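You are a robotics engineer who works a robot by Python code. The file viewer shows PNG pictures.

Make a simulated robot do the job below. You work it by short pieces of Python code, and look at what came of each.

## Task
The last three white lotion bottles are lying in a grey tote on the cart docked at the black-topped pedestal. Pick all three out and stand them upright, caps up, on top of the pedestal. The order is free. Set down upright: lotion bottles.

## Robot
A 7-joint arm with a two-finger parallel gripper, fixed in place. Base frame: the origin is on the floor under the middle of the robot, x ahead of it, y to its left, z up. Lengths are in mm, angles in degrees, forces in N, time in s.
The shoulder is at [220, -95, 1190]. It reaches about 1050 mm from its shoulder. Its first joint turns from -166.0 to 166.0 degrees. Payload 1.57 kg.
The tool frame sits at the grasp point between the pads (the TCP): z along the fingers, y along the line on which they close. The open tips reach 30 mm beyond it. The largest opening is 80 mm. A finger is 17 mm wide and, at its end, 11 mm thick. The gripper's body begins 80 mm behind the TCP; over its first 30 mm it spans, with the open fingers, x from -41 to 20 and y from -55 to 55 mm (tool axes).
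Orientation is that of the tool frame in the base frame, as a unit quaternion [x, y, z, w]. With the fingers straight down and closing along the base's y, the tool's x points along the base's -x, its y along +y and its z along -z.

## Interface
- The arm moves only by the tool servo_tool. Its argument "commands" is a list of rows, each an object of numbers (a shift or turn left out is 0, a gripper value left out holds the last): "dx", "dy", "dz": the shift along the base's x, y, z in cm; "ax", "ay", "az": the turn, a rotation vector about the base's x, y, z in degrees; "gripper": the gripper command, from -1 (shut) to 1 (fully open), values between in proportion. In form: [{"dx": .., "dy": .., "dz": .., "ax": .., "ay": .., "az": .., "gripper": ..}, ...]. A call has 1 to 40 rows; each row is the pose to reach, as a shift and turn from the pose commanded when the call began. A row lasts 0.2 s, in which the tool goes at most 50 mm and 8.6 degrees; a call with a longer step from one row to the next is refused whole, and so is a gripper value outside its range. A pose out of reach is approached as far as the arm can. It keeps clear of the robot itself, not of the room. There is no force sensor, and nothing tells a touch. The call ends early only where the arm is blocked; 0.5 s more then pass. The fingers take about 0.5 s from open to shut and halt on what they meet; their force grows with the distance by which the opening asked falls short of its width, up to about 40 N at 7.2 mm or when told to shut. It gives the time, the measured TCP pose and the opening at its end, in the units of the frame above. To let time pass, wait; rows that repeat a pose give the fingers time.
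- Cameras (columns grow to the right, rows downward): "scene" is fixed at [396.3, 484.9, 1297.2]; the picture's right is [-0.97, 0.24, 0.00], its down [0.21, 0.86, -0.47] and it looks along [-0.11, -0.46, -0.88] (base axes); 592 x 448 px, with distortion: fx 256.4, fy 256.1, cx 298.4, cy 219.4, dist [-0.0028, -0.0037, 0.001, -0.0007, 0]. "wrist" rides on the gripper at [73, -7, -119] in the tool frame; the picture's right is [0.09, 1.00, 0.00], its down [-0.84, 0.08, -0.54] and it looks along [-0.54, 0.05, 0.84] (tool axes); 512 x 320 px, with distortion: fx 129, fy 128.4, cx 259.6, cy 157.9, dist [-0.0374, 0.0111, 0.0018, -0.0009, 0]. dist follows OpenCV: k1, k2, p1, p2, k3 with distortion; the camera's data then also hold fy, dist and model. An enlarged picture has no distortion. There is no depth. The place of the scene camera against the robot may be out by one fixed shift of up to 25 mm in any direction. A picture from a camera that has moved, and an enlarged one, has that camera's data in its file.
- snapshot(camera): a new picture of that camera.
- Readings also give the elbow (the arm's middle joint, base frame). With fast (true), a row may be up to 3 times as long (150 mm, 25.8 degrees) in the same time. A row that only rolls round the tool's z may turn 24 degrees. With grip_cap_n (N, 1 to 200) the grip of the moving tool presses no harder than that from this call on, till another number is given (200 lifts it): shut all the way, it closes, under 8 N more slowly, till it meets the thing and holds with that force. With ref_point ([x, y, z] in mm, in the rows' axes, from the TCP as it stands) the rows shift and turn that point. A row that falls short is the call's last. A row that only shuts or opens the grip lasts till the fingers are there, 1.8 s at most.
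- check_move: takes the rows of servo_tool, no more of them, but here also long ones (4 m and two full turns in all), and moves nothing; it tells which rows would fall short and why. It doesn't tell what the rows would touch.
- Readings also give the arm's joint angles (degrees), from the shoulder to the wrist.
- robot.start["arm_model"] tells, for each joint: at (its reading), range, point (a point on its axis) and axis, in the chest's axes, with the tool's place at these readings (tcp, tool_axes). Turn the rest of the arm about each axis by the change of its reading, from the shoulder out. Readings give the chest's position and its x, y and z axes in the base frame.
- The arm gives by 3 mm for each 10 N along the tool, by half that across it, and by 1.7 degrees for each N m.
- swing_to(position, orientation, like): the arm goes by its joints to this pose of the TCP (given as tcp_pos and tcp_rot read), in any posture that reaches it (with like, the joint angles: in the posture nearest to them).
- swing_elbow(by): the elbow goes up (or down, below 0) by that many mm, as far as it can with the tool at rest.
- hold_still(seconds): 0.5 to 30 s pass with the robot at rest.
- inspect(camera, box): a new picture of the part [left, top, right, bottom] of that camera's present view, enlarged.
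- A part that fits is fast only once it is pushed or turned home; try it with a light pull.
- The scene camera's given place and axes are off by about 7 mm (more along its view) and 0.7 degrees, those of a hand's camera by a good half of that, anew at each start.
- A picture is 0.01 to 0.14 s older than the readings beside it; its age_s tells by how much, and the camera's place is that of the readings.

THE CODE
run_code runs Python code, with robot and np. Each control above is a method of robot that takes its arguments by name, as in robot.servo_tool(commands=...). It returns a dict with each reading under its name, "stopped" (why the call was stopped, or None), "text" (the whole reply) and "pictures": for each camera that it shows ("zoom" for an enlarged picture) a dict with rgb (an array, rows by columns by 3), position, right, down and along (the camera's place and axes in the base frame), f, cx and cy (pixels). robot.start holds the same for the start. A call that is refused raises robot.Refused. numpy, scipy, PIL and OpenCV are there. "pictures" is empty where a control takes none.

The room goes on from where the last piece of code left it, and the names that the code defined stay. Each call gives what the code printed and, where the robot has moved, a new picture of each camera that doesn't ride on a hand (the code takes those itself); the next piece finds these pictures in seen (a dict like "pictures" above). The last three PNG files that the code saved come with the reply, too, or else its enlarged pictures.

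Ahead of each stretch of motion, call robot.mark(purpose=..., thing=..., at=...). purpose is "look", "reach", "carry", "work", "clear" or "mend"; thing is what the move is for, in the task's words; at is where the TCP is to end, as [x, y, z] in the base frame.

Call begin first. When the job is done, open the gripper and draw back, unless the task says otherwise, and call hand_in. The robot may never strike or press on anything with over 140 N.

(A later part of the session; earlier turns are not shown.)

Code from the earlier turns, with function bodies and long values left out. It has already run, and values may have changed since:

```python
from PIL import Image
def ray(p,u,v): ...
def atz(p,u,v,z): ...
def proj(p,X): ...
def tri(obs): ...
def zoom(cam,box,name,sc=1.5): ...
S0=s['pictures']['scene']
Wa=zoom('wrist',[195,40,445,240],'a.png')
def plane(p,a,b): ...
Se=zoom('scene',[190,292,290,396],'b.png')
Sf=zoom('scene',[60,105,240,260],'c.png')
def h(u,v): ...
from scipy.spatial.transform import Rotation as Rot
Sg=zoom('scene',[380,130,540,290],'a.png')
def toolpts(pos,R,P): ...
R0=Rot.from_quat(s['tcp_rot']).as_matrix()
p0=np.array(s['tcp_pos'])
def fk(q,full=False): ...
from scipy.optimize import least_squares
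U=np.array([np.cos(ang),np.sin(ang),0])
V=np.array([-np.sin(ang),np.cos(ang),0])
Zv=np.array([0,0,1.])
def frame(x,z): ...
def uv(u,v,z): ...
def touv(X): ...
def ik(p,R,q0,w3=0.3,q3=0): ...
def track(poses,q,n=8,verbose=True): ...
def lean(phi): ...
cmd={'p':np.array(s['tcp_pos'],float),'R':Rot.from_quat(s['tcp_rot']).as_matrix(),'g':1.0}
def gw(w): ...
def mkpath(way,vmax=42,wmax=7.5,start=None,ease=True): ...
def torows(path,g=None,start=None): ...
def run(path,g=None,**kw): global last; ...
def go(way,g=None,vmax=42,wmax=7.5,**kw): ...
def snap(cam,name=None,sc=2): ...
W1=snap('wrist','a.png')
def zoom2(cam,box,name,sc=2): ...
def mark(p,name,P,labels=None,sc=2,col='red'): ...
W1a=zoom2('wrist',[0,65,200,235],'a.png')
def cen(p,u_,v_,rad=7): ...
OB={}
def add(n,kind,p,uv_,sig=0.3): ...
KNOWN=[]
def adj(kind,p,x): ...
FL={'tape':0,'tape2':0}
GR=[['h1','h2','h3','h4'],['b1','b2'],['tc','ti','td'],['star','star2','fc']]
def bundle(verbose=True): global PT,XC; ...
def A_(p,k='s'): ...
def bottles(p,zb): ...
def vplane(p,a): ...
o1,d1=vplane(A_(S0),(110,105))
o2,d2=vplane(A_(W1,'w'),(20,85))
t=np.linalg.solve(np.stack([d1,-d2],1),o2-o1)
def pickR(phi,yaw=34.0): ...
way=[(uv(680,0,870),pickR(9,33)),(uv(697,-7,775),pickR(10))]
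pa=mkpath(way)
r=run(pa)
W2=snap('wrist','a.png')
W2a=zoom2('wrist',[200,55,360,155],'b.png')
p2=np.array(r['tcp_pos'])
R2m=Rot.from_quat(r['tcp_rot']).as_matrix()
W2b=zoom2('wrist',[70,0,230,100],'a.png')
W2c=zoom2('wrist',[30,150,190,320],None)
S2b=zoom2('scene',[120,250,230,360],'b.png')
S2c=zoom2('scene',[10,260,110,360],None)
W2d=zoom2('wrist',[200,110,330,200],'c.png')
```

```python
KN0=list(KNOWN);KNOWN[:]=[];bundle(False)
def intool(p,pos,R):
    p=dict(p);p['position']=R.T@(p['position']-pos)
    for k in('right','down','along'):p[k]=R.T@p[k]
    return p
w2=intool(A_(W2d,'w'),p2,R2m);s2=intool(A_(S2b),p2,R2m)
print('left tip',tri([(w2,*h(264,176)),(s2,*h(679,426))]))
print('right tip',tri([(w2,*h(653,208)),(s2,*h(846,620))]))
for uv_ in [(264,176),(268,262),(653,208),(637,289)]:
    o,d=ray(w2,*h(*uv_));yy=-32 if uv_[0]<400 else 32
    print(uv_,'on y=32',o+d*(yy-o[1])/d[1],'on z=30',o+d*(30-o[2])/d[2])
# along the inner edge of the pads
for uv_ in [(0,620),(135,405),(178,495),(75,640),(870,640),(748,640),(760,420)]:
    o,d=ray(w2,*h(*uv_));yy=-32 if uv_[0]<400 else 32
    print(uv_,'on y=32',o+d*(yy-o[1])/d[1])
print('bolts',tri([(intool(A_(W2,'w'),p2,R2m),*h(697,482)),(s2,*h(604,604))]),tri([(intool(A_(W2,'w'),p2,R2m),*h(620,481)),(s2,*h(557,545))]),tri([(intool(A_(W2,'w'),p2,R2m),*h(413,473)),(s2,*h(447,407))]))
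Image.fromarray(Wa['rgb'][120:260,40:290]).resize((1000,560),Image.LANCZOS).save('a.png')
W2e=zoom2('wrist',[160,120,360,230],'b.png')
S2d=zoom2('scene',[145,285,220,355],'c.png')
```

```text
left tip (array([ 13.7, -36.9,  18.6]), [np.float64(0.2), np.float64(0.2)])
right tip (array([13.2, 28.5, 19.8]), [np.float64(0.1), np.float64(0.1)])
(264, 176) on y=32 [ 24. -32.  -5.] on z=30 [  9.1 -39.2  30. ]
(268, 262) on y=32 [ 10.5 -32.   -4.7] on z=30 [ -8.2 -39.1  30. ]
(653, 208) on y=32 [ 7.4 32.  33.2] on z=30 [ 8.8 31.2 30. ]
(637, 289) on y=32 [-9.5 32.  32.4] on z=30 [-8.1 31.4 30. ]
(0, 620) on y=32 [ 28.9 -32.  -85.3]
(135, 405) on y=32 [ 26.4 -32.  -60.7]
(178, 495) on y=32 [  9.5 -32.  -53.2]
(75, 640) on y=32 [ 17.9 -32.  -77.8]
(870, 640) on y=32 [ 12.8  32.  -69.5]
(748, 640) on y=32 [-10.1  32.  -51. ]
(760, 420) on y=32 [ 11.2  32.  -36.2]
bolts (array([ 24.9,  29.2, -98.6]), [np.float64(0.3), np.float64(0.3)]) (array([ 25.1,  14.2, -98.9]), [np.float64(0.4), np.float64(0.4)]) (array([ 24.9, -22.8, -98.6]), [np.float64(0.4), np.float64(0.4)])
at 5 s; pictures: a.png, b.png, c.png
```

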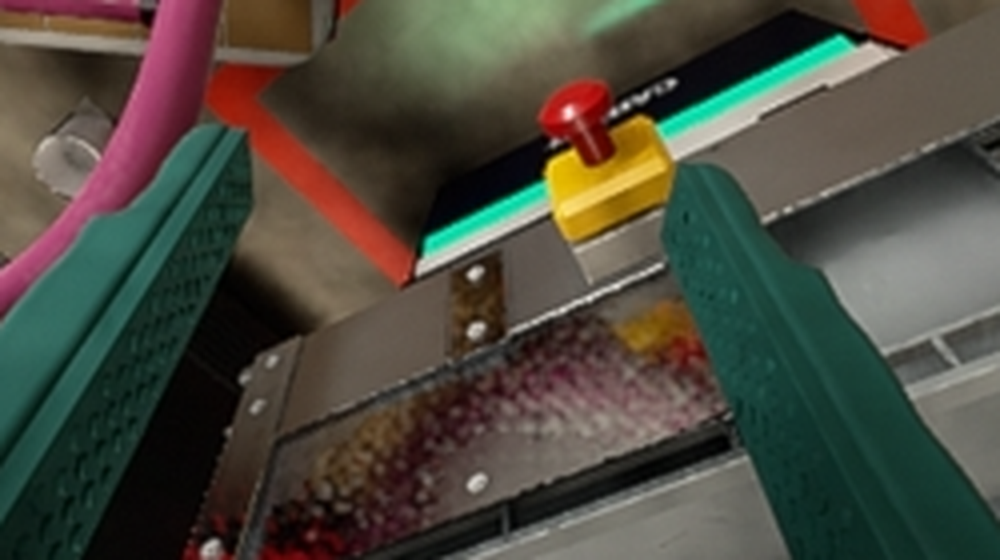

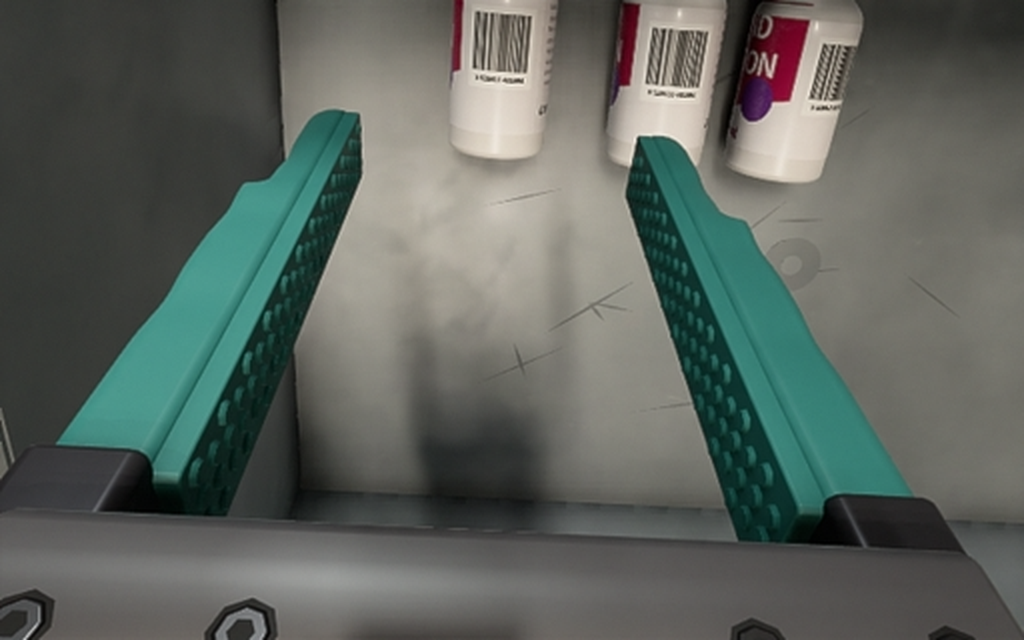

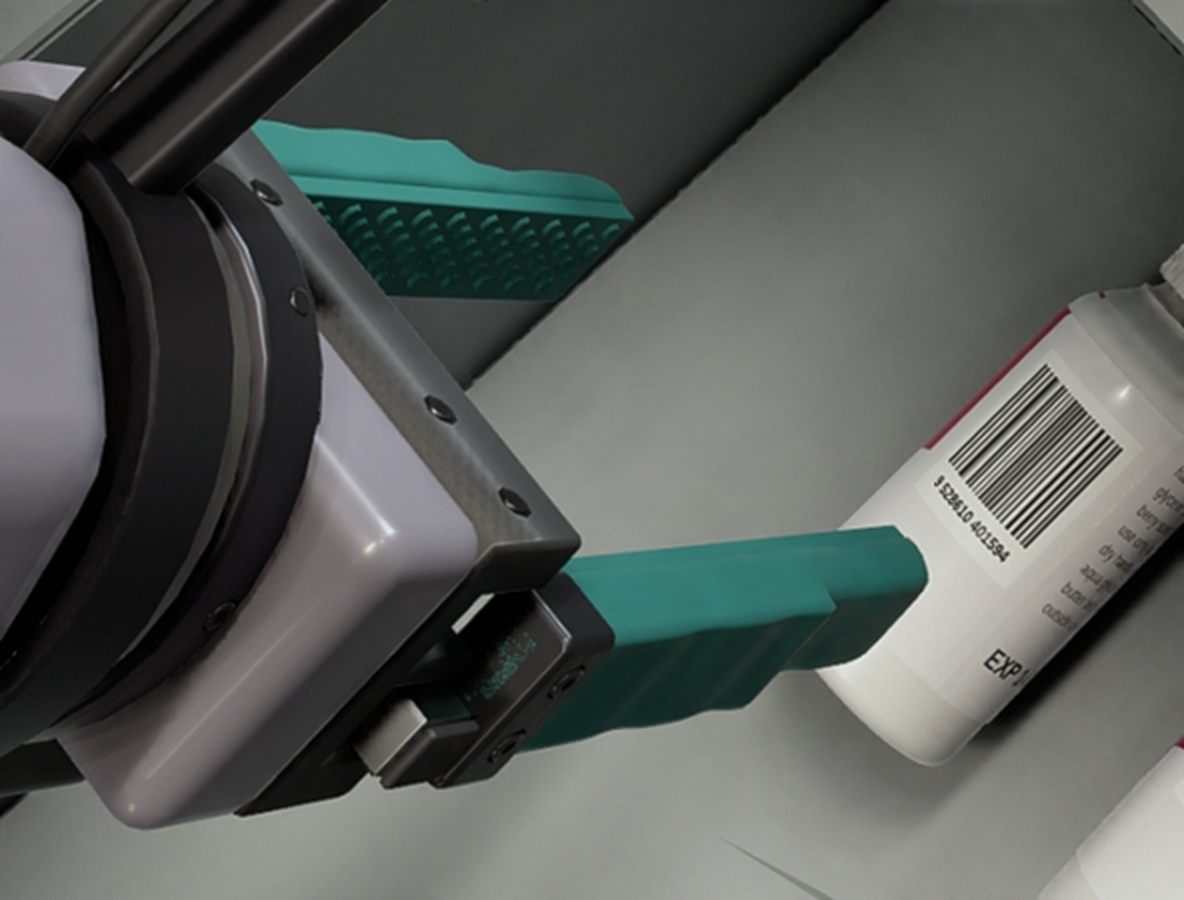

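```python
W2f=zoom2('wrist',[210,120,310,180],'a.png')
TIPS=[] # kind,pic,uv,pos,R,w,sx,sy,sig
def tip(k,p,uv_,pos,R,w,sx,sy,sg): TIPS.append((k,p,uv_,pos,R,w,sx,sy,sg))
for uv_,sx,sy in [((264,176),1,-1),((268,262),-1,-1),((653,208),1,1),((637,289),-1,1)]: tip('w',W2d,h(*uv_),p2,R2m,64.1,sx,sy,.2 if sx>0 else .35)
for uv_,sx,sy in [((101.6,152.4),1,-1),((209.6,160.6),1,1)]: tip('w',Wa,uv_,p0,R0,80.1,sx,sy,.35)
for uv_,sx,sy in [((635,217),1,-1),((556,302),-1,-1),((893,526),1,1)]: tip('s',S2d,h(*uv_),p2,R2m,64.1,sx,sy,.3)
for uv_,sx,sy in [((265,517),1,-1),((215,527),-1,-1)]: tip('s',Sg,h(*uv_),p0,R0,80.1,sx,sy,.6)
BOL=[('w',W2,h(697,482),p2,R2m,1,0),('w',W2,h(620,481),p2,R2m,1,1),('w',W2,h(413,473),p2,R2m,-1,1),('w',W2,h(325,469),p2,R2m,-1,0),
     ('s',S2d,h(514,501),p2,R2m,1,0),('s',S2d,h(440,408),p2,R2m,1,1),('s',S2d,h(266,192),p2,R2m,-1,1)]
def bundle(verbose=True,ztip=1.0):
    global XC,PT,XT
    names=list(OB);X0=np.array([tri([(o[1],o[2],o[3]) for o in OB[n]])[0] for n in names]);NT=8
    def rs(k,p,x,X,uv_): return (proj(adj(k,p,x),X)[0]-uv_)/(p['f']/(256.4 if k=='s' else 129))
    def f(x):
        res=[x[0:3]/13,x[3:6]/.5,x[6:9]/[2.5,2.5,4],x[9:12]/.35];T=x[12:12+NT];X=dict(zip(names,x[12+NT:].reshape(-1,3)))
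        res.append([(T[0]-1)/2.5,(T[1]-8.2)/.5,(T[2]-29.7)/ztip,T[7]/.5])
        for n in names:
            for k,p,u_,v_,sg in OB[n]: res.append(rs(k,p,x,X[n],[u_,v_])/sg)
            if n in FL: res.append([(X[n][2]-FL[n])/3])
        for g in GR:
            zz=np.array([X[n][2] for n in g if n in X]);res.append((zz-zz.mean())/1.0)
        for k,p,uv_,pos,R,w,sx,sy,sg in TIPS: res.append(rs(k,p,x,pos+R@[sx*T[1]+T[7],sy*(w+T[0])/2,T[2]],uv_)/sg)
        for k,p,uv_,pos,R,sy,i in BOL: res.append(rs(k,p,x,pos+R@[T[3],sy*T[4+i],T[6]],uv_)/.5)
        return np.concatenate(res)
    o=least_squares(f,np.r_[np.zeros(12),[2,8.2,30,20,33,18,-90,0],X0.ravel()],loss='soft_l1',f_scale=2)
    C=np.linalg.inv(o.jac.T@o.jac);sd=np.sqrt(np.diag(C))
    XC=o.x[:12];XT=o.x[12:12+NT];PT=dict(zip(names,o.x[12+NT:].reshape(-1,3)))
    print('cam',np.round(XC,2).tolist(),'\nsd',np.round(sd[:12],2).tolist(),'cost',o.cost,len(o.fun),'tool',XT)
    for i,n in enumerate(names):
        if verbose or n in('b1','h1','b3','ti','star','c12','c22','c31'): print(n,'uvz',touv(PT[n]),'sd',sd[12+NT+3*i:15+NT+3*i],'res',[np.round(rs(k,p,XC,PT[n],[u_,v_]),1).tolist() for k,p,u_,v_,sg in OB[n]])
    print('tips',[np.round(rs(k,p,XC,pos+R@[sx*XT[1]+XT[7],sy*(w+XT[0])/2,XT[2]],uv_),1).tolist() for k,p,uv_,pos,R,w,sx,sy,sg in TIPS])
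bundle(False,10);bundle(False)
bt=bottles(A_(Se),PT['star'][2]+22.5)
```

```text
cam [-2.96, 5.75, -6.33, 0.23, 0.3, 0.47, 2.99, 4.04, 2.99, 0.51, 0.24, 0.3] 
sd [2.02, 1.18, 3.64, 0.12, 0.19, 0.11, 0.17, 1.62, 2.75, 0.18, 0.07, 0.1] cost 24.456052615429407 179 tool [  2.    8.   22.8  20.   33.7  18.6 -96.6   0.3]
b1 uvz [ 515.1 -385.5  686.2] sd [2.1 2.6 3.6] res [[-0.0, 0.0], [0.0, -0.0]]
h1 uvz [ 615.7 -511.4  687.2] sd [3.1 3.3 3.9] res [[0.0, 0.1], [-0.0, 0.0]]
ti uvz [ 608.8 -113.1  784.3] sd [0.9 0.9 2.9] res [[-0.3, 0.1], [0.6, -0.2], [-0.3, -0.1]]
star uvz [823.9  61.8 573.5] sd [1.3 1.1 3.8] res [[0.3, 0.2], [-0.4, 0.0], [-0.1, 0.1]]
c12 uvz [665.7   6.7 616.7] sd [0.9 0.7 4.3] res [[-0.1, 0.1], [-0.0, -0.1]]
c22 uvz [665.8  82.9 615.2] sd [0.8 0.8 3.6] res [[-0.0, 0.0], [-0.0, -0.1]]
c31 uvz [666.6 133.4 617.2] sd [0.8 0.9 3.4] res [[-0.1, 0.1], [0.0, -0.1]]
b3 uvz [ 893.4 -309.2  685.9] sd [3.2 1.4 3.5] res [[0.0, -0.4], [0.3, 0.4]]
tips [[0.1, 0.2], [-0.0, 0.1], [0.1, 0.1], [-0.1, 0.2], [-0.2, -1.0], [-0.0, -0.7], [-0.1, 0.3], [0.1, -0.1], [0.1, 0.2], [-0.1, -0.1], [0.1, 0.1]]
cam [-1.87, 5.61, -13.38, 0.17, 0.44, 0.39, 3.03, 1.15, 8.23, 0.65, 0.21, 0.37] 
sd [1.99, 1.18, 1.5, 0.12, 0.19, 0.11, 0.17, 0.79, 1.36, 0.17, 0.07, 0.09] cost 26.6250661922508 179 tool [  2.1   8.   29.   19.7  33.7  18.6 -90.5   0.2]
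b1 uvz [ 514.  -383.9  681. ] sd [1.9 2.6 2.8] res [[-0.1, 0.0], [0.0, -0.0]]
h1 uvz [ 614.1 -509.2  682. ] sd [2.9 3.3 3.1] res [[0.0, 0.1], [-0.0, 0.0]]
ti uvz [ 607.9 -112.5  779. ] sd [0.7 0.9 1.6] res [[-0.3, 0.0], [0.6, -0.2], [-0.2, -0.1]]
star uvz [822.2  61.5 568. ] sd [1.1 0.9 2.9] res [[0.2, 0.2], [-0.5, -0.0], [-0.1, 0.1]]
c12 uvz [664.4   6.7 611. ] sd [0.8 0.6 3.5] res [[-0.1, 0.1], [-0.0, -0.1]]
c22 uvz [664.5  82.8 609.7] sd [0.7 0.7 2.6] res [[-0.0, 0.0], [-0.0, -0.0]]
c31 uvz [665.4 133.2 611.8] sd [0.7 0.8 2.3] res [[-0.1, 0.1], [0.0, -0.1]]
b3 uvz [ 890.6 -307.8  680.6] sd [2.9 1.5 2.6] res [[0.0, -0.5], [0.3, 0.4]]
tips [[0.1, 0.2], [-0.0, 0.1], [0.0, 0.1], [-0.1, 0.1], [-0.2, -0.9], [-0.0, -0.7], [-0.1, 0.3], [0.0, -0.1], [0.2, 0.2], [-0.1, 0.0], [0.1, 0.2]]
1 cap [621.9  -3.7 590.5] bottom [727.5  -2.7 590.5] w 44.8 len 105.6 ang 34.3
2 cap [622.   71.7 590.5] bottom [727.9  74.2 590.5] w 43.9 len 105.9 ang 35.0
3 cap [622.6 134.5 590.5] bottom [728.4 134.8 590.5] w 43.3 len 105.8 ang 33.9
at 5 s; pictures: a.png
```

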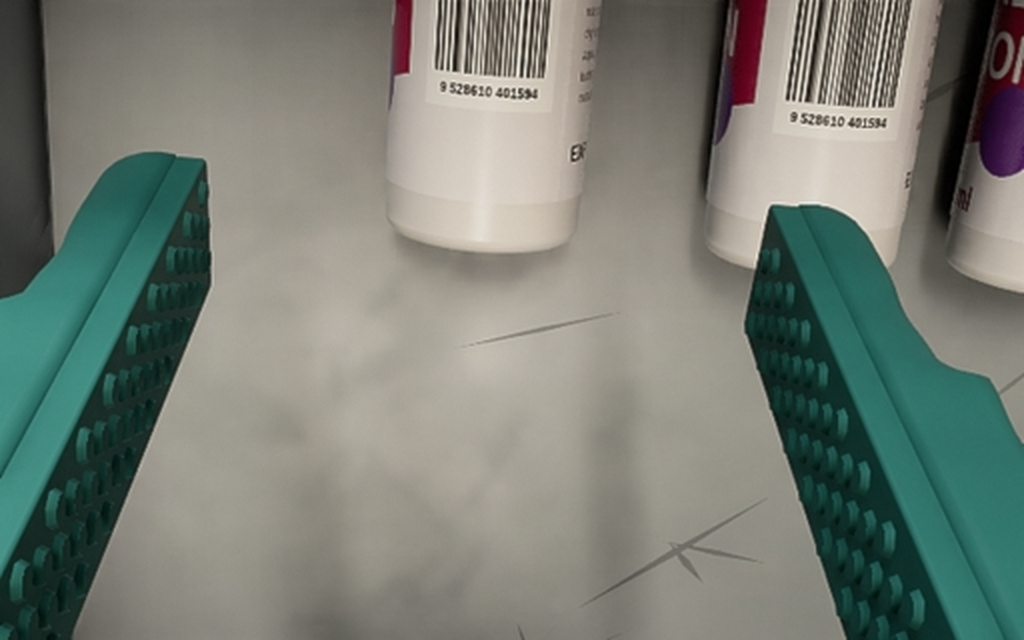

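```python
g1=uv(687,-3.3,605);Rg1=pickR(11,34.2)
robot.mark(purpose='reach',thing='lotion bottle',at=g1.round().tolist())
pa=mkpath([(uv(689,-3.5,690),Rg1),(g1,Rg1)],vmax=36)
print(robot.check_move(commands=torows(pa))['text'])
r=run(pa)
p3=np.array(r['tcp_pos']);R3m=Rot.from_quat(r['tcp_rot']).as_matrix()
W3=snap('wrist','a.png')
W3a=zoom2('wrist',[180,60,340,200],'b.png')
S3a=zoom2('scene',[100,220,290,390],'c.png')
```

```text
every row is in reach
t 6.3 rows 6 stopped None uvz [685.9  -2.6 603.9] err [-1.3 -0.  -1.1] [-0.1  0.  -0.1] w 64.1 q [-45.0, 89.1, 11.7, 67.6, -27.1, 41.0, 16.0]
at 6 s; pictures: scene, a.png, b.png, c.png
```

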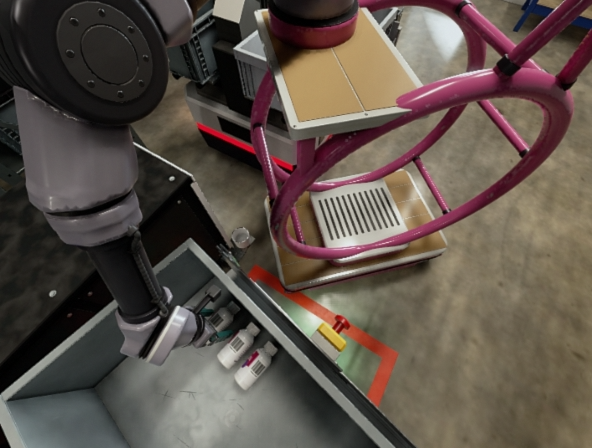

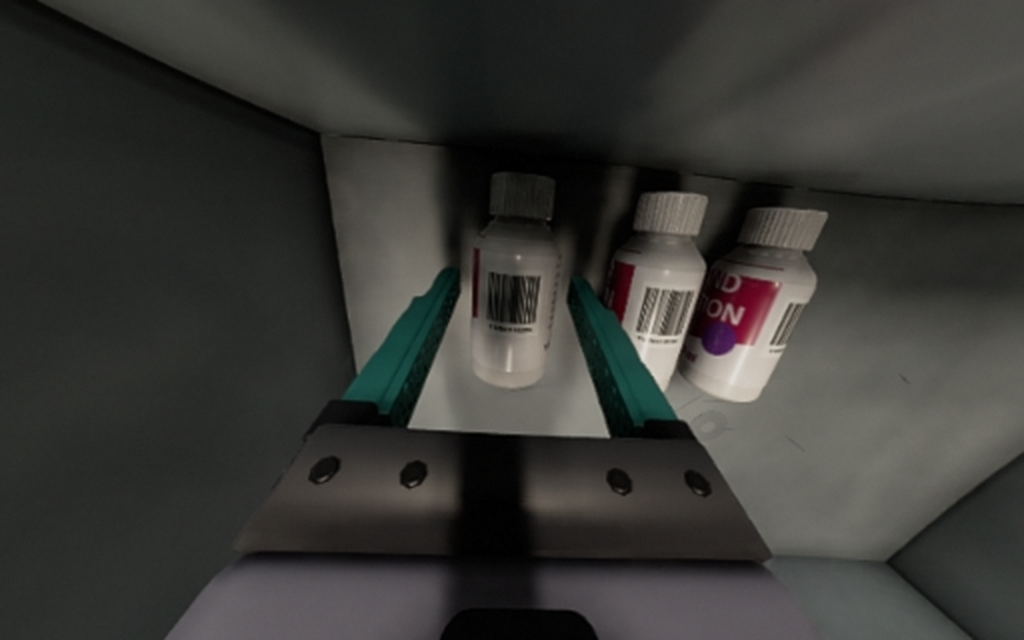

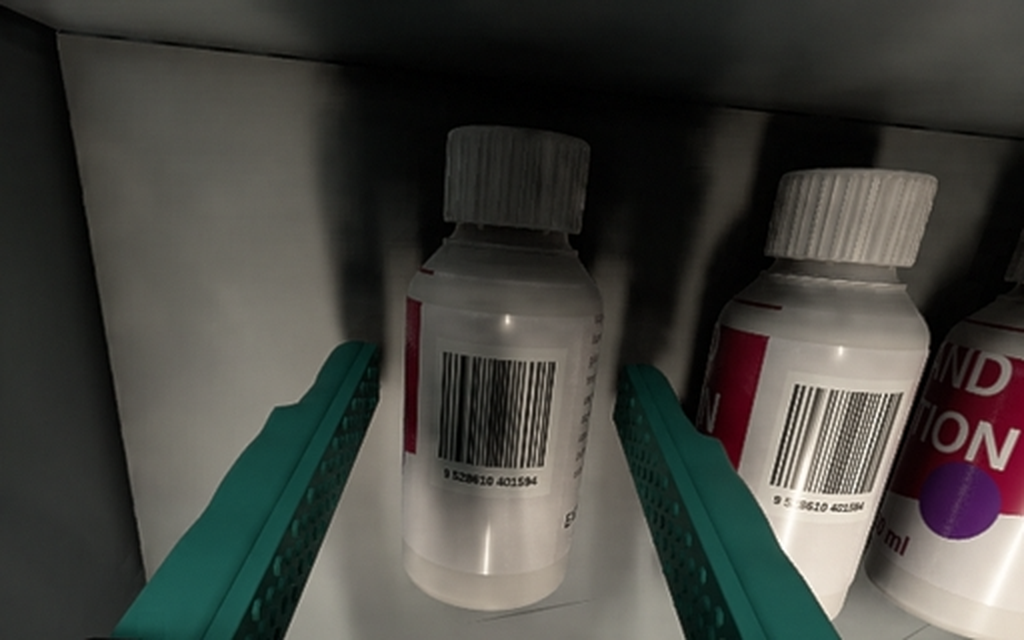

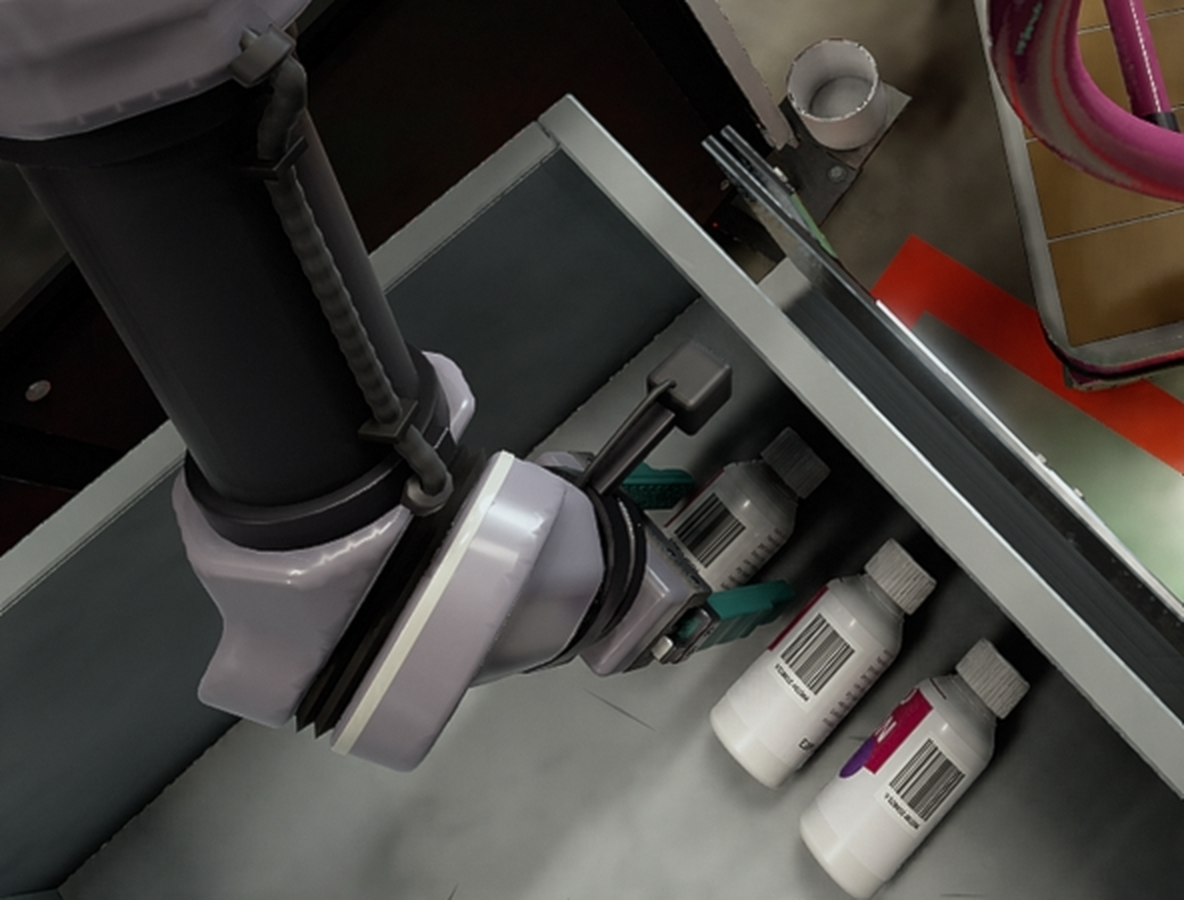

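```python
for n,b in [('c11',(443,352)),('c12',(555,362)),('c13',(544,467)),('c14',(439,467)),('c21',(795,385)),('c22',(902,393)),('c23',(866,492)),('c24',(770,492))]:
    add(n,'w',W3a,h(*b),.35)
add('nc','w',W3a,h(57,32),.4);add('nc','w',W2b,h(899,531),.3);GR[3].append('nc')
bundle(False,10);bundle(False)
robot.mark(purpose='reach',thing='lotion bottle',at=g1.round().tolist())
r=run([(cmd['p'],cmd['R'])],-1,grip_cap_n=28)
p4=np.array(r['tcp_pos']);R4m=Rot.from_quat(r['tcp_rot']).as_matrix()
W4a=zoom2('wrist',[180,60,340,200],'b.png')
```

```text
cam [-8.17, 4.17, -4.36, 0.38, -0.24, 0.55, 3.12, 3.75, 0.38, 0.02, 0.2, 0.28] 
sd [1.34, 1.03, 3.36, 0.1, 0.11, 0.11, 0.17, 1.55, 2.51, 0.08, 0.07, 0.1] cost 35.23094703861281 200 tool [  2.3   8.1  20.6  21.3  33.9  18.7 -98.9   0.4]
b1 uvz [ 516.4 -386.2  688.6] sd [2.1 2.5 3.4] res [[-0.1, 0.0], [0.0, -0.0]]
h1 uvz [ 617.2 -512.2  690.8] sd [3.1 3.2 3.6] res [[0.0, 0.1], [-0.0, 0.0]]
ti uvz [ 608.9 -112.4  787.2] sd [0.9 0.9 2.7] res [[-0.2, 0.3], [1.0, -0.5], [-0.6, -0.0]]
star uvz [825.8  61.6 577.6] sd [1.2 1.  3.2] res [[0.3, 0.2], [-0.4, -0.2], [-0.2, 0.2]]
c12 uvz [667.    6.4 619.5] sd [0.8 0.6 3.3] res [[-0.0, 0.1], [-0.1, -0.1], [0.1, 0.0]]
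c22 uvz [667.   82.7 618.1] sd [0.7 0.7 2.9] res [[-0.0, 0.0], [-0.0, -0.0], [0.0, -0.0]]
c31 uvz [667.7 133.2 620.2] sd [0.8 0.8 3.1] res [[-0.1, 0.1], [0.0, -0.1]]
b3 uvz [ 896.5 -312.2  688.2] sd [3.1 1.5 3.3] res [[0.0, -0.4], [0.3, 0.4]]
tips [[0.1, 0.2], [-0.0, 0.1], [0.1, 0.1], [-0.2, 0.2], [-0.2, -0.9], [-0.0, -0.6], [0.1, 0.3], [0.2, -0.0], [0.2, 0.3], [0.0, -0.3], [0.0, -0.1]]
cam [-7.71, 3.68, -13.25, 0.35, -0.15, 0.48, 3.2, -0.17, 6.77, 0.11, 0.17, 0.36] 
sd [1.33, 1.01, 1.56, 0.1, 0.11, 0.11, 0.16, 0.76, 1.37, 0.08, 0.07, 0.09] cost 39.60331384114077 200 tool [  2.4   8.1  28.6  21.1  33.9  18.7 -91.4   0.3]
b1 uvz [ 515.2 -384.1  682.3] sd [1.9 2.5 2.8] res [[-0.1, 0.0], [0.0, -0.1]]
h1 uvz [ 615.3 -509.2  684.7] sd [2.9 3.2 3. ] res [[0.0, 0.1], [-0.0, 0.0]]
ti uvz [ 607.7 -111.6  780.7] sd [0.7 0.9 1.6] res [[-0.2, 0.2], [1.0, -0.5], [-0.5, 0.0]]
star uvz [823.8  61.2 570.8] sd [1.  0.9 2.3] res [[0.2, 0.2], [-0.4, -0.3], [-0.2, 0.2]]
c12 uvz [665.5   6.4 612.4] sd [0.6 0.5 2.4] res [[-0.0, 0.1], [-0.1, -0.1], [0.1, 0.0]]
c22 uvz [665.6  82.5 610.9] sd [0.6 0.7 1.6] res [[0.0, 0.1], [-0.1, -0.0], [0.0, -0.0]]
c31 uvz [666.4 132.8 613.4] sd [0.7 0.7 2.2] res [[-0.1, 0.1], [0.0, -0.1]]
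b3 uvz [ 893.3 -310.7  681.8] sd [2.9 1.5 2.6] res [[0.0, -0.5], [0.3, 0.5]]
tips [[0.1, 0.3], [0.0, 0.1], [0.0, 0.1], [-0.2, 0.2], [-0.2, -0.9], [-0.1, -0.6], [0.1, 0.3], [0.2, -0.0], [0.3, 0.3], [-0.1, -0.2], [-0.0, 0.1]]
t 8.6 rows 1 stopped None uvz [686.2  -2.6 604.2] err [-1.1  0.2 -0.8] [-0.2  0.1  0.1] w 44.1 q [-44.3, 89.4, 12.9, 67.2, -29.4, 42.0, 16.8]
at 9 s; pictures: scene, b.png
```

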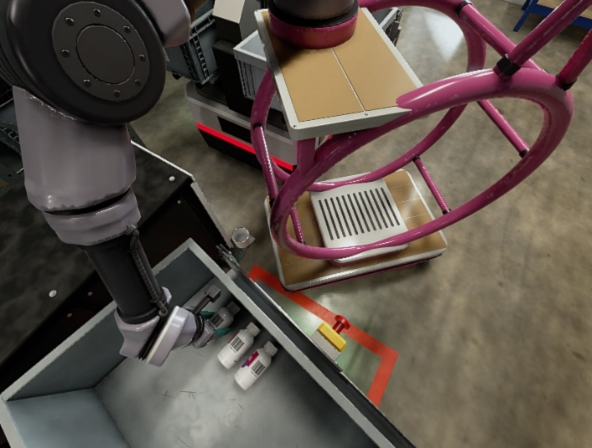

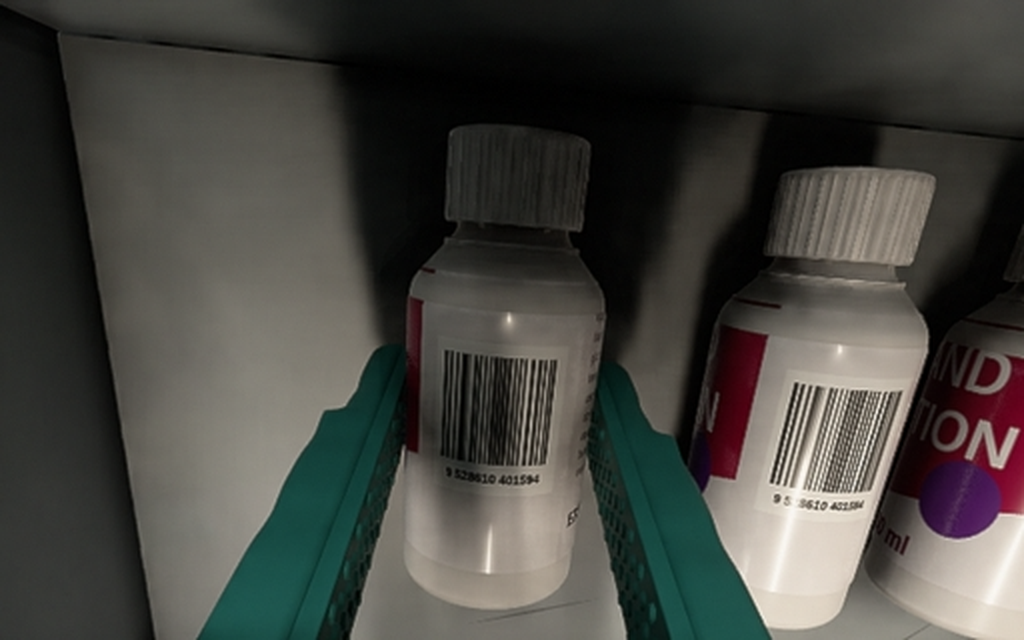

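```python
zp=684
Pa=(atz(A_(Sf),417,204,zp)+atz(A_(W1a,'w'),*h(320,57),zp))/2;Pb=atz(A_(Sf),151,56,zp)
Lv=(Pb-Pa)/np.linalg.norm(Pb-Pa);Hv=np.array([-Lv[1],Lv[0],0]);print(Pa,Pb,np.linalg.norm(Pb-Pa),np.degrees(np.arctan2(Hv[1],Hv[0])))
def ped(d,sl,z): return np.r_[(Pa+Hv*d+Lv*sl)[:2],z]
def toped(X): X=np.array(X);return np.stack([(X-Pa)@Hv,(X-Pa)@Lv,X[...,2]],-1)
print('bolts',[toped(PT[n]) for n in('b1','b2','h1','h2')])
zax=PT['star'][2]+22.5
bt=bottles(A_(Se),zax)
def inhand(pos,R,bottom,yaw):
    a=-np.array([np.cos(np.radians(yaw)),np.sin(np.radians(yaw)),0])
    b=R.T@(bottom-pos);ax=R.T@a;b[1]=0;ax[1]=0;return b,ax/np.linalg.norm(ax)
bb,ba=inhand(p4,R4m,bt[1][1]+U*1.5,34.2);print('in hand',bb,ba.round(3).tolist())
def placepose(d,sl,z,bb,ba,yaw=0):
    Hh=Rot.from_euler('z',yaw,degrees=True).apply(Hv)
    R=frame(Zv,Hh)@frame(ba,np.cross(ba,[0,1,0])).T
    return ped(d,sl,z)-R@bb,R
def boxd(X,lo,hi): return np.linalg.norm(np.maximum(np.maximum(lo-X,X-hi),0),axis=-1)
placed=[]
def clear(p,R,q=None,held=True):
    S={'cam':([[85,-7,-133]],17),'body':([[x,y,zz] for x in(-20,20) for y in(-55,0,55) for zz in(-82,-125)]+[[x,y,zz] for x,zz in((-41,-80),(-62,-105),(-62,-145)) for y in(-25,25)],1),
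       'wrist':([[0,0,-225]],88),'flange':([[0,0,-155]],48),'fing':([[x,y,zz] for x,zz in((-9,30),(9,30),(-14,-40),(14,-40),(-18,-70),(18,-70)) for y in(-42,42)],0)}
    if held: S['bot']=([bb+ba*t for t in(22,50,85)],23)
    S={k:(toolpts(p,R,P),rr) for k,(P,rr) in S.items()}
    if q is not None:
        _,_,pts,_=fk(q,True);S['fore']=(np.array([pts[5]+(pts[4]-pts[5])*t for t in(.35,.7,1)]),70)
    out={}
    for k,(X,rr) in S.items():
        T=np.stack([X@U,X@V,X[:,2]],1);D=toped(X)
        dd={'ped':boxd(D,np.array([0,0,0]),np.array([900,410,686])),
            'wallN':boxd(T,np.array([565,-130,0]),np.array([608,470,783])),'wallL':boxd(T,np.array([590,-130,0]),np.array([990,-112,783])),
            'stand':boxd(X,np.array([-300,-260,0]),np.array([390,260,800])),'plate':boxd(X,np.array([50,-200,0]),np.array([320,130,1050]))}
        for i,c in enumerate(placed): dd['placed%d'%i]=np.hypot(np.maximum(np.linalg.norm(X[:,:2]-c[:2],axis=1)-23,0),np.maximum(X[:,2]-795,0))
        for o,v in dd.items(): out[k+'-'+o]=v.min()-rr
    return out
def audit(path,q,held=True,show=True):
    q=np.array(q,float);q3=q[2]
    for i,(p,R) in enumerate(path):
        q,e=ik(p,R,q,q3=q3);c=clear(p,R,q,held);k=sorted(c,key=c.get)[:3]
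        if show: print(i,p.round(),q.round(),round(e,1),[(a,int(c[a])) for a in k])
    return q
pp,Rp=placepose(58,300,684,bb,ba)
qa,_=ik(uv(700,-15,850),Rg1,r['joint angles'],q3=10);qb,e=ik(pp+[0,0,100],Rp,[35,95,0,90,65,125,-50],q3=0);print(qa,qb,e)
js=[fk(qa+(qb-qa)*t) for t in np.linspace(0,1,11)]
audit(js+[(pp,Rp)],qa)
```

```text
[584.2 -31.6 684. ] [ 870.9 -315.8  684. ] 403.6781090889961 45.24136995207736
bolts [array([ 39. ,  42.3, 682.3]), array([ 37.2, 380.1, 682.4]), array([112.1, 184.9, 684.7]), array([111.3, 270.1, 684.7])]
1 cap [623.3  -3.7 593.3] bottom [728.8  -2.8 593.3] w 44.8 len 105.5 ang 34.2
2 cap [623.3  71.6 593.3] bottom [729.1  74.  593.3] w 43.8 len 105.8 ang 35.0
3 cap [623.8 134.2 593.3] bottom [729.4 134.6 593.3] w 43.2 len 105.7 ang 33.9
in hand [-45.4   0.    2.1] [0.981, 0.0, 0.195]
[-44.   60.4  10.   87.2 -21.7  51.    8.8] [ 30.9  88.5  -0.   83.5  62.6 123.2 -34.9] 1.8805889008813308e-11
0 [591. 376. 850.] [-44.  60.  10.  87. -22.  51.   9.] 0.0 [('bot-wallN', 52), ('fing-wallL', 65), ('fing-wallN', 86)]
1 [608. 313. 831.] [-36.  63.  10.  87. -14.  58.   5.] 0.0 [('fing-wallL', 15), ('bot-wallL', 22), ('bot-wallN', 31)]
2 [618. 262. 820.] [-28.  66.  10.  86.  -7.  65.   2.] 0.0 [('bot-wallL', -3), ('bot-wallN', 21), ('fing-wallL', 23)]
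3 [628. 223. 816.] [-20.  69.  10.  86.   1.  72.  -2.] 0.0 [('fing-wallL', 9), ('bot-wallL', 14), ('bot-wallN', 23)]
4 [646. 189. 817.] [-11.  72.  10.  86.   9.  78.  -5.] 0.0 [('fing-wallL', 34), ('bot-wallL', 43), ('bot-wallN', 44)]
5 [673. 156. 821.] [-3. 75. 10. 85. 17. 84. -9.] 0.0 [('bot-wallL', 80), ('fing-wallL', 82), ('bot-wallN', 84)]
6 [709. 116. 827.] [  5.  78.  10.  85.  26.  89. -13.] 0.0 [('bot-ped', 94), ('body-ped', 108), ('wrist-ped', 118)]
7 [751.  62. 832.] [ 13.  81.  10.  85.  34.  95. -16.] 0.0 [('wrist-ped', 90), ('body-ped', 96), ('bot-ped', 98)]
8 [791. -11. 834.] [ 22.  84.  10.  84.  43. 100. -21.] 0.0 [('wrist-ped', 63), ('body-ped', 84), ('bot-ped', 101)]
9 [ 820. -102.  833.] [ 30.  86.  10.  84.  52. 105. -25.] 0.0 [('wrist-ped', 68), ('body-ped', 70), ('flange-ped', 86)]
10 [ 830. -209.  828.] [ 39.  89.  10.  84.  61. 110. -29.] 0.0 [('body-ped', 74), ('bot-ped', 96), ('flange-ped', 105)]
11 [ 830. -209.  728.] [ 38. 103.  10.  66.  59. 110. -26.] 0.0 [('bot-ped', -3), ('fing-ped', 20), ('body-ped', 22)]
at 9 s; pictures: none, as the robot has not moved
```

```python
def carry_way(g,Rg,pp,Rp,qnow,hover=50):
    t=touv(g)
    qa,_=ik(uv(t[0]+16,t[1]-4,850),Rg,qnow,q3=8);qb,e=ik(pp+[0,0,100],Rp,[35,95,0,90,65,125,-50],q3=8,w3=3)
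    ts=[.12,.3,.5,.7,.87];zs=[868,880,872,850,818]
    way=[(uv(t[0]+10,t[1],720),Rg),(uv(t[0]+16,t[1]-4,825),Rg)]
    for a,zz in zip(ts,zs):
        p,R=fk(qa+(qb-qa)*a);way.append((np.r_[p[:2],zz],R))
    way.append((pp+[0,0,hover],Rp));return way
pa=mkpath(carry_way(g1,Rg1,pp,Rp,r['joint angles']),vmax=44,wmax=7.8)
audit(pa,r['joint angles'])
c=robot.check_move(commands=torows(pa));print(c)
```

```text
0 [575. 380. 626.] [-44.  87.  13.  70. -29.  42.  17.] 0.0 [('cam-wallN', 6), ('bot-wallN', 17), ('wrist-wallL', 38)]
1 [578. 382. 669.] [-44.  82.  13.  74. -29.  43.  17.] 0.0 [('bot-wallN', 21), ('cam-wallN', 25), ('body-wallL', 52)]
2 [581. 384. 711.] [-44.  77.  13.  78. -28.  44.  16.] 0.0 [('bot-wallN', 24), ('body-wallL', 53), ('cam-wallN', 63)]
3 [584. 385. 753.] [-43.  72.  13.  81. -27.  46.  15.] 0.0 [('bot-wallN', 27), ('fing-wallL', 66), ('body-wallL', 70)]
4 [587. 385. 796.] [-43.  67.  13.  83. -26.  49.  13.] 0.0 [('bot-wallN', 30), ('fing-wallL', 64), ('fing-wallN', 78)]
5 [591. 378. 837.] [-42.  63.  13.  86. -25.  52.  11.] 0.0 [('bot-wallN', 45), ('fing-wallL', 60), ('fing-wallN', 82)]
6 [600. 352. 854.] [-39.  61.  13.  87. -21.  56.   9.] 0.0 [('fing-wallL', 49), ('bot-wallN', 55), ('bot-wallL', 68)]
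7 [608. 327. 864.] [-35.  60.  13.  87. -17.  59.   7.] 0.0 [('fing-wallL', 48), ('bot-wallL', 56), ('bot-wallN', 62)]
8 [616. 304. 870.] [-31.  60.  13.  88. -14.  63.   6.] 0.0 [('bot-wallL', 50), ('fing-wallL', 53), ('bot-wallN', 68)]
9 [621. 283. 874.] [-28.  60.  13.  88. -10.  66.   4.] 0.0 [('bot-wallL', 51), ('fing-wallL', 58), ('fing-wallN', 71)]
10 [626. 264. 877.] [-24.  61.  13.  89.  -7.  68.   3.] 0.0 [('bot-wallL', 53), ('fing-wallL', 65), ('fing-wallN', 72)]
11 [631. 246. 879.] [-21.  61.  13.  89.  -3.  70.   1.] 0.0 [('bot-wallL', 57), ('fing-wallL', 72), ('fing-wallN', 76)]
12 [640. 229. 880.] [-17.  62.  13.  89.   0.  73.  -0.] 0.0 [('bot-wallL', 64), ('fing-wallL', 74), ('bot-wallN', 81)]
13 [650. 214. 879.] [-13.  63.  13.  89.   4.  75.  -1.] 0.0 [('bot-wallL', 72), ('fing-wallL', 76), ('bot-wallN', 87)]
14 [659. 200. 878.] [-10.  65.  13.  89.   7.  77.  -3.] 0.0 [('fing-wallL', 81), ('bot-wallL', 82), ('bot-wallN', 94)]
15 [668. 186. 876.] [-7. 66. 13. 89. 11. 79. -4.] 0.0 [('fing-wallL', 90), ('bot-wallL', 92), ('bot-wallN', 102)]
16 [678. 170. 874.] [-3. 68. 13. 89. 15. 80. -6.] 0.0 [('fing-wallL', 103), ('bot-wallL', 104), ('bot-wallN', 113)]
17 [690. 152. 871.] [ 1. 69. 13. 90. 19. 81. -8.] 0.0 [('bot-wallL', 119), ('fing-wallL', 121), ('fing-wallN', 125)]
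18 [704. 134. 867.] [ 4. 71. 13. 90. 23. 82. -9.] 0.0 [('bot-ped', 136), ('bot-wallL', 137), ('fing-wallL', 139)]
19 [718. 115. 863.] [  8.  72.  13.  90.  27.  84. -11.] 0.0 [('bot-ped', 130), ('body-ped', 149), ('fing-wallL', 154)]
20 [733.  95. 858.] [ 11.  75.  13.  89.  30.  86. -13.] 0.0 [('bot-ped', 125), ('body-ped', 137), ('wrist-ped', 145)]
21 [749.  73. 853.] [ 14.  77.  13.  88.  33.  88. -14.] 0.0 [('bot-ped', 119), ('body-ped', 124), ('wrist-ped', 125)]
22 [766.  48. 847.] [ 17.  79.  13.  86.  36.  91. -16.] 0.0 [('wrist-ped', 105), ('body-ped', 110), ('bot-ped', 114)]
23 [780.  20. 841.] [ 21.  81.  13.  85.  39.  93. -18.] 0.0 [('wrist-ped', 85), ('body-ped', 98), ('bot-ped', 107)]
24 [793. -11. 834.] [ 24.  83.  13.  84.  43.  95. -19.] 0.0 [('wrist-ped', 68), ('body-ped', 86), ('bot-ped', 101)]
25 [805. -44. 826.] [ 27.  86.  13.  83.  46.  97. -21.] 0.0 [('wrist-ped', 56), ('body-ped', 72), ('flange-ped', 89)]
26 [816. -78. 817.] [ 30.  88.  13.  82.  49.  99. -23.] 0.0 [('wrist-ped', 50), ('body-ped', 57), ('flange-ped', 73)]
27 [ 824. -115.  807.] [ 33.  90.  13.  80.  52. 102. -24.] 0.0 [('body-ped', 45), ('wrist-ped', 53), ('flange-ped', 62)]
28 [ 829. -155.  795.] [ 37.  93.  13.  78.  55. 104. -25.] 0.0 [('body-ped', 32), ('flange-ped', 60), ('bot-ped', 63)]
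29 [ 830. -195.  783.] [ 40.  96.  13.  76.  57. 106. -27.] 0.0 [('body-ped', 36), ('bot-ped', 51), ('fing-ped', 66)]
30 [ 830. -209.  778.] [ 41.  96.  13.  76.  58. 107. -27.] 0.0 [('body-ped', 42), ('bot-ped', 47), ('fing-ped', 63)]
{'stopped': None, 'text': 'every row is in reach', 'every row is in reach': '', 'pictures': {}}
at 9 s; pictures: scene
```

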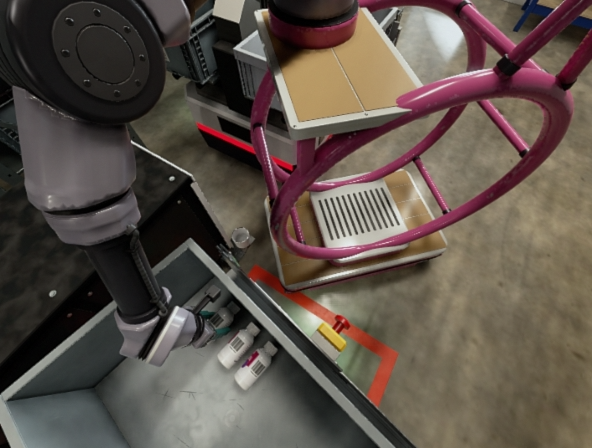

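```python
def carry_way(g,Rg,pp,Rp,qnow,hover=45,zs=(868,880,878,866,842)):
    t=touv(g)
    qa,_=ik(uv(t[0]+16,t[1]-4,850),Rg,qnow,q3=8);qb,e=ik(pp+[0,0,100],Rp,[35,95,0,90,65,125,-50],q3=8,w3=3)
    ts=[.12,.3,.5,.7,.87]
    way=[(uv(t[0]+10,t[1],720),Rg),(uv(t[0]+16,t[1]-4,825),Rg)]
    for a,zz in zip(ts,zs):
        p,R=fk(qa+(qb-qa)*a);way.append((np.r_[p[:2],zz],R))
    way.append((pp+[0,0,hover+30]-Lv*6,Rp))
    way.append((pp+[0,0,hover],Rp));return way
pa=mkpath(carry_way(g1,Rg1,pp,Rp,r['joint angles']),vmax=44,wmax=7.8)
print(len(pa),robot.check_move(commands=torows(pa))['text'])
robot.mark(purpose='carry',thing='lotion bottle',at=pp.round().tolist())
r=run(pa)
p5=np.array(r['tcp_pos']);R5m=Rot.from_quat(r['tcp_rot']).as_matrix()
W5=snap('wrist','a.png')
W5a=zoom2('wrist',[180,60,340,200],'b.png')
S5a=zoom2('scene',[70,60,250,220],'c.png')
```

```text
31 every row is in reach
t 15.5 rows 31 stopped None uvz [ 573.  -636.8  773.7] err [-0.4 -2.5  0.6] [ 0.1  0.1 -0.4] w 44.1 q [56.5, 103.8, 34.5, 75.3, 45.4, 82.3, -13.4]
at 15 s; pictures: scene, a.png, b.png, c.png
```

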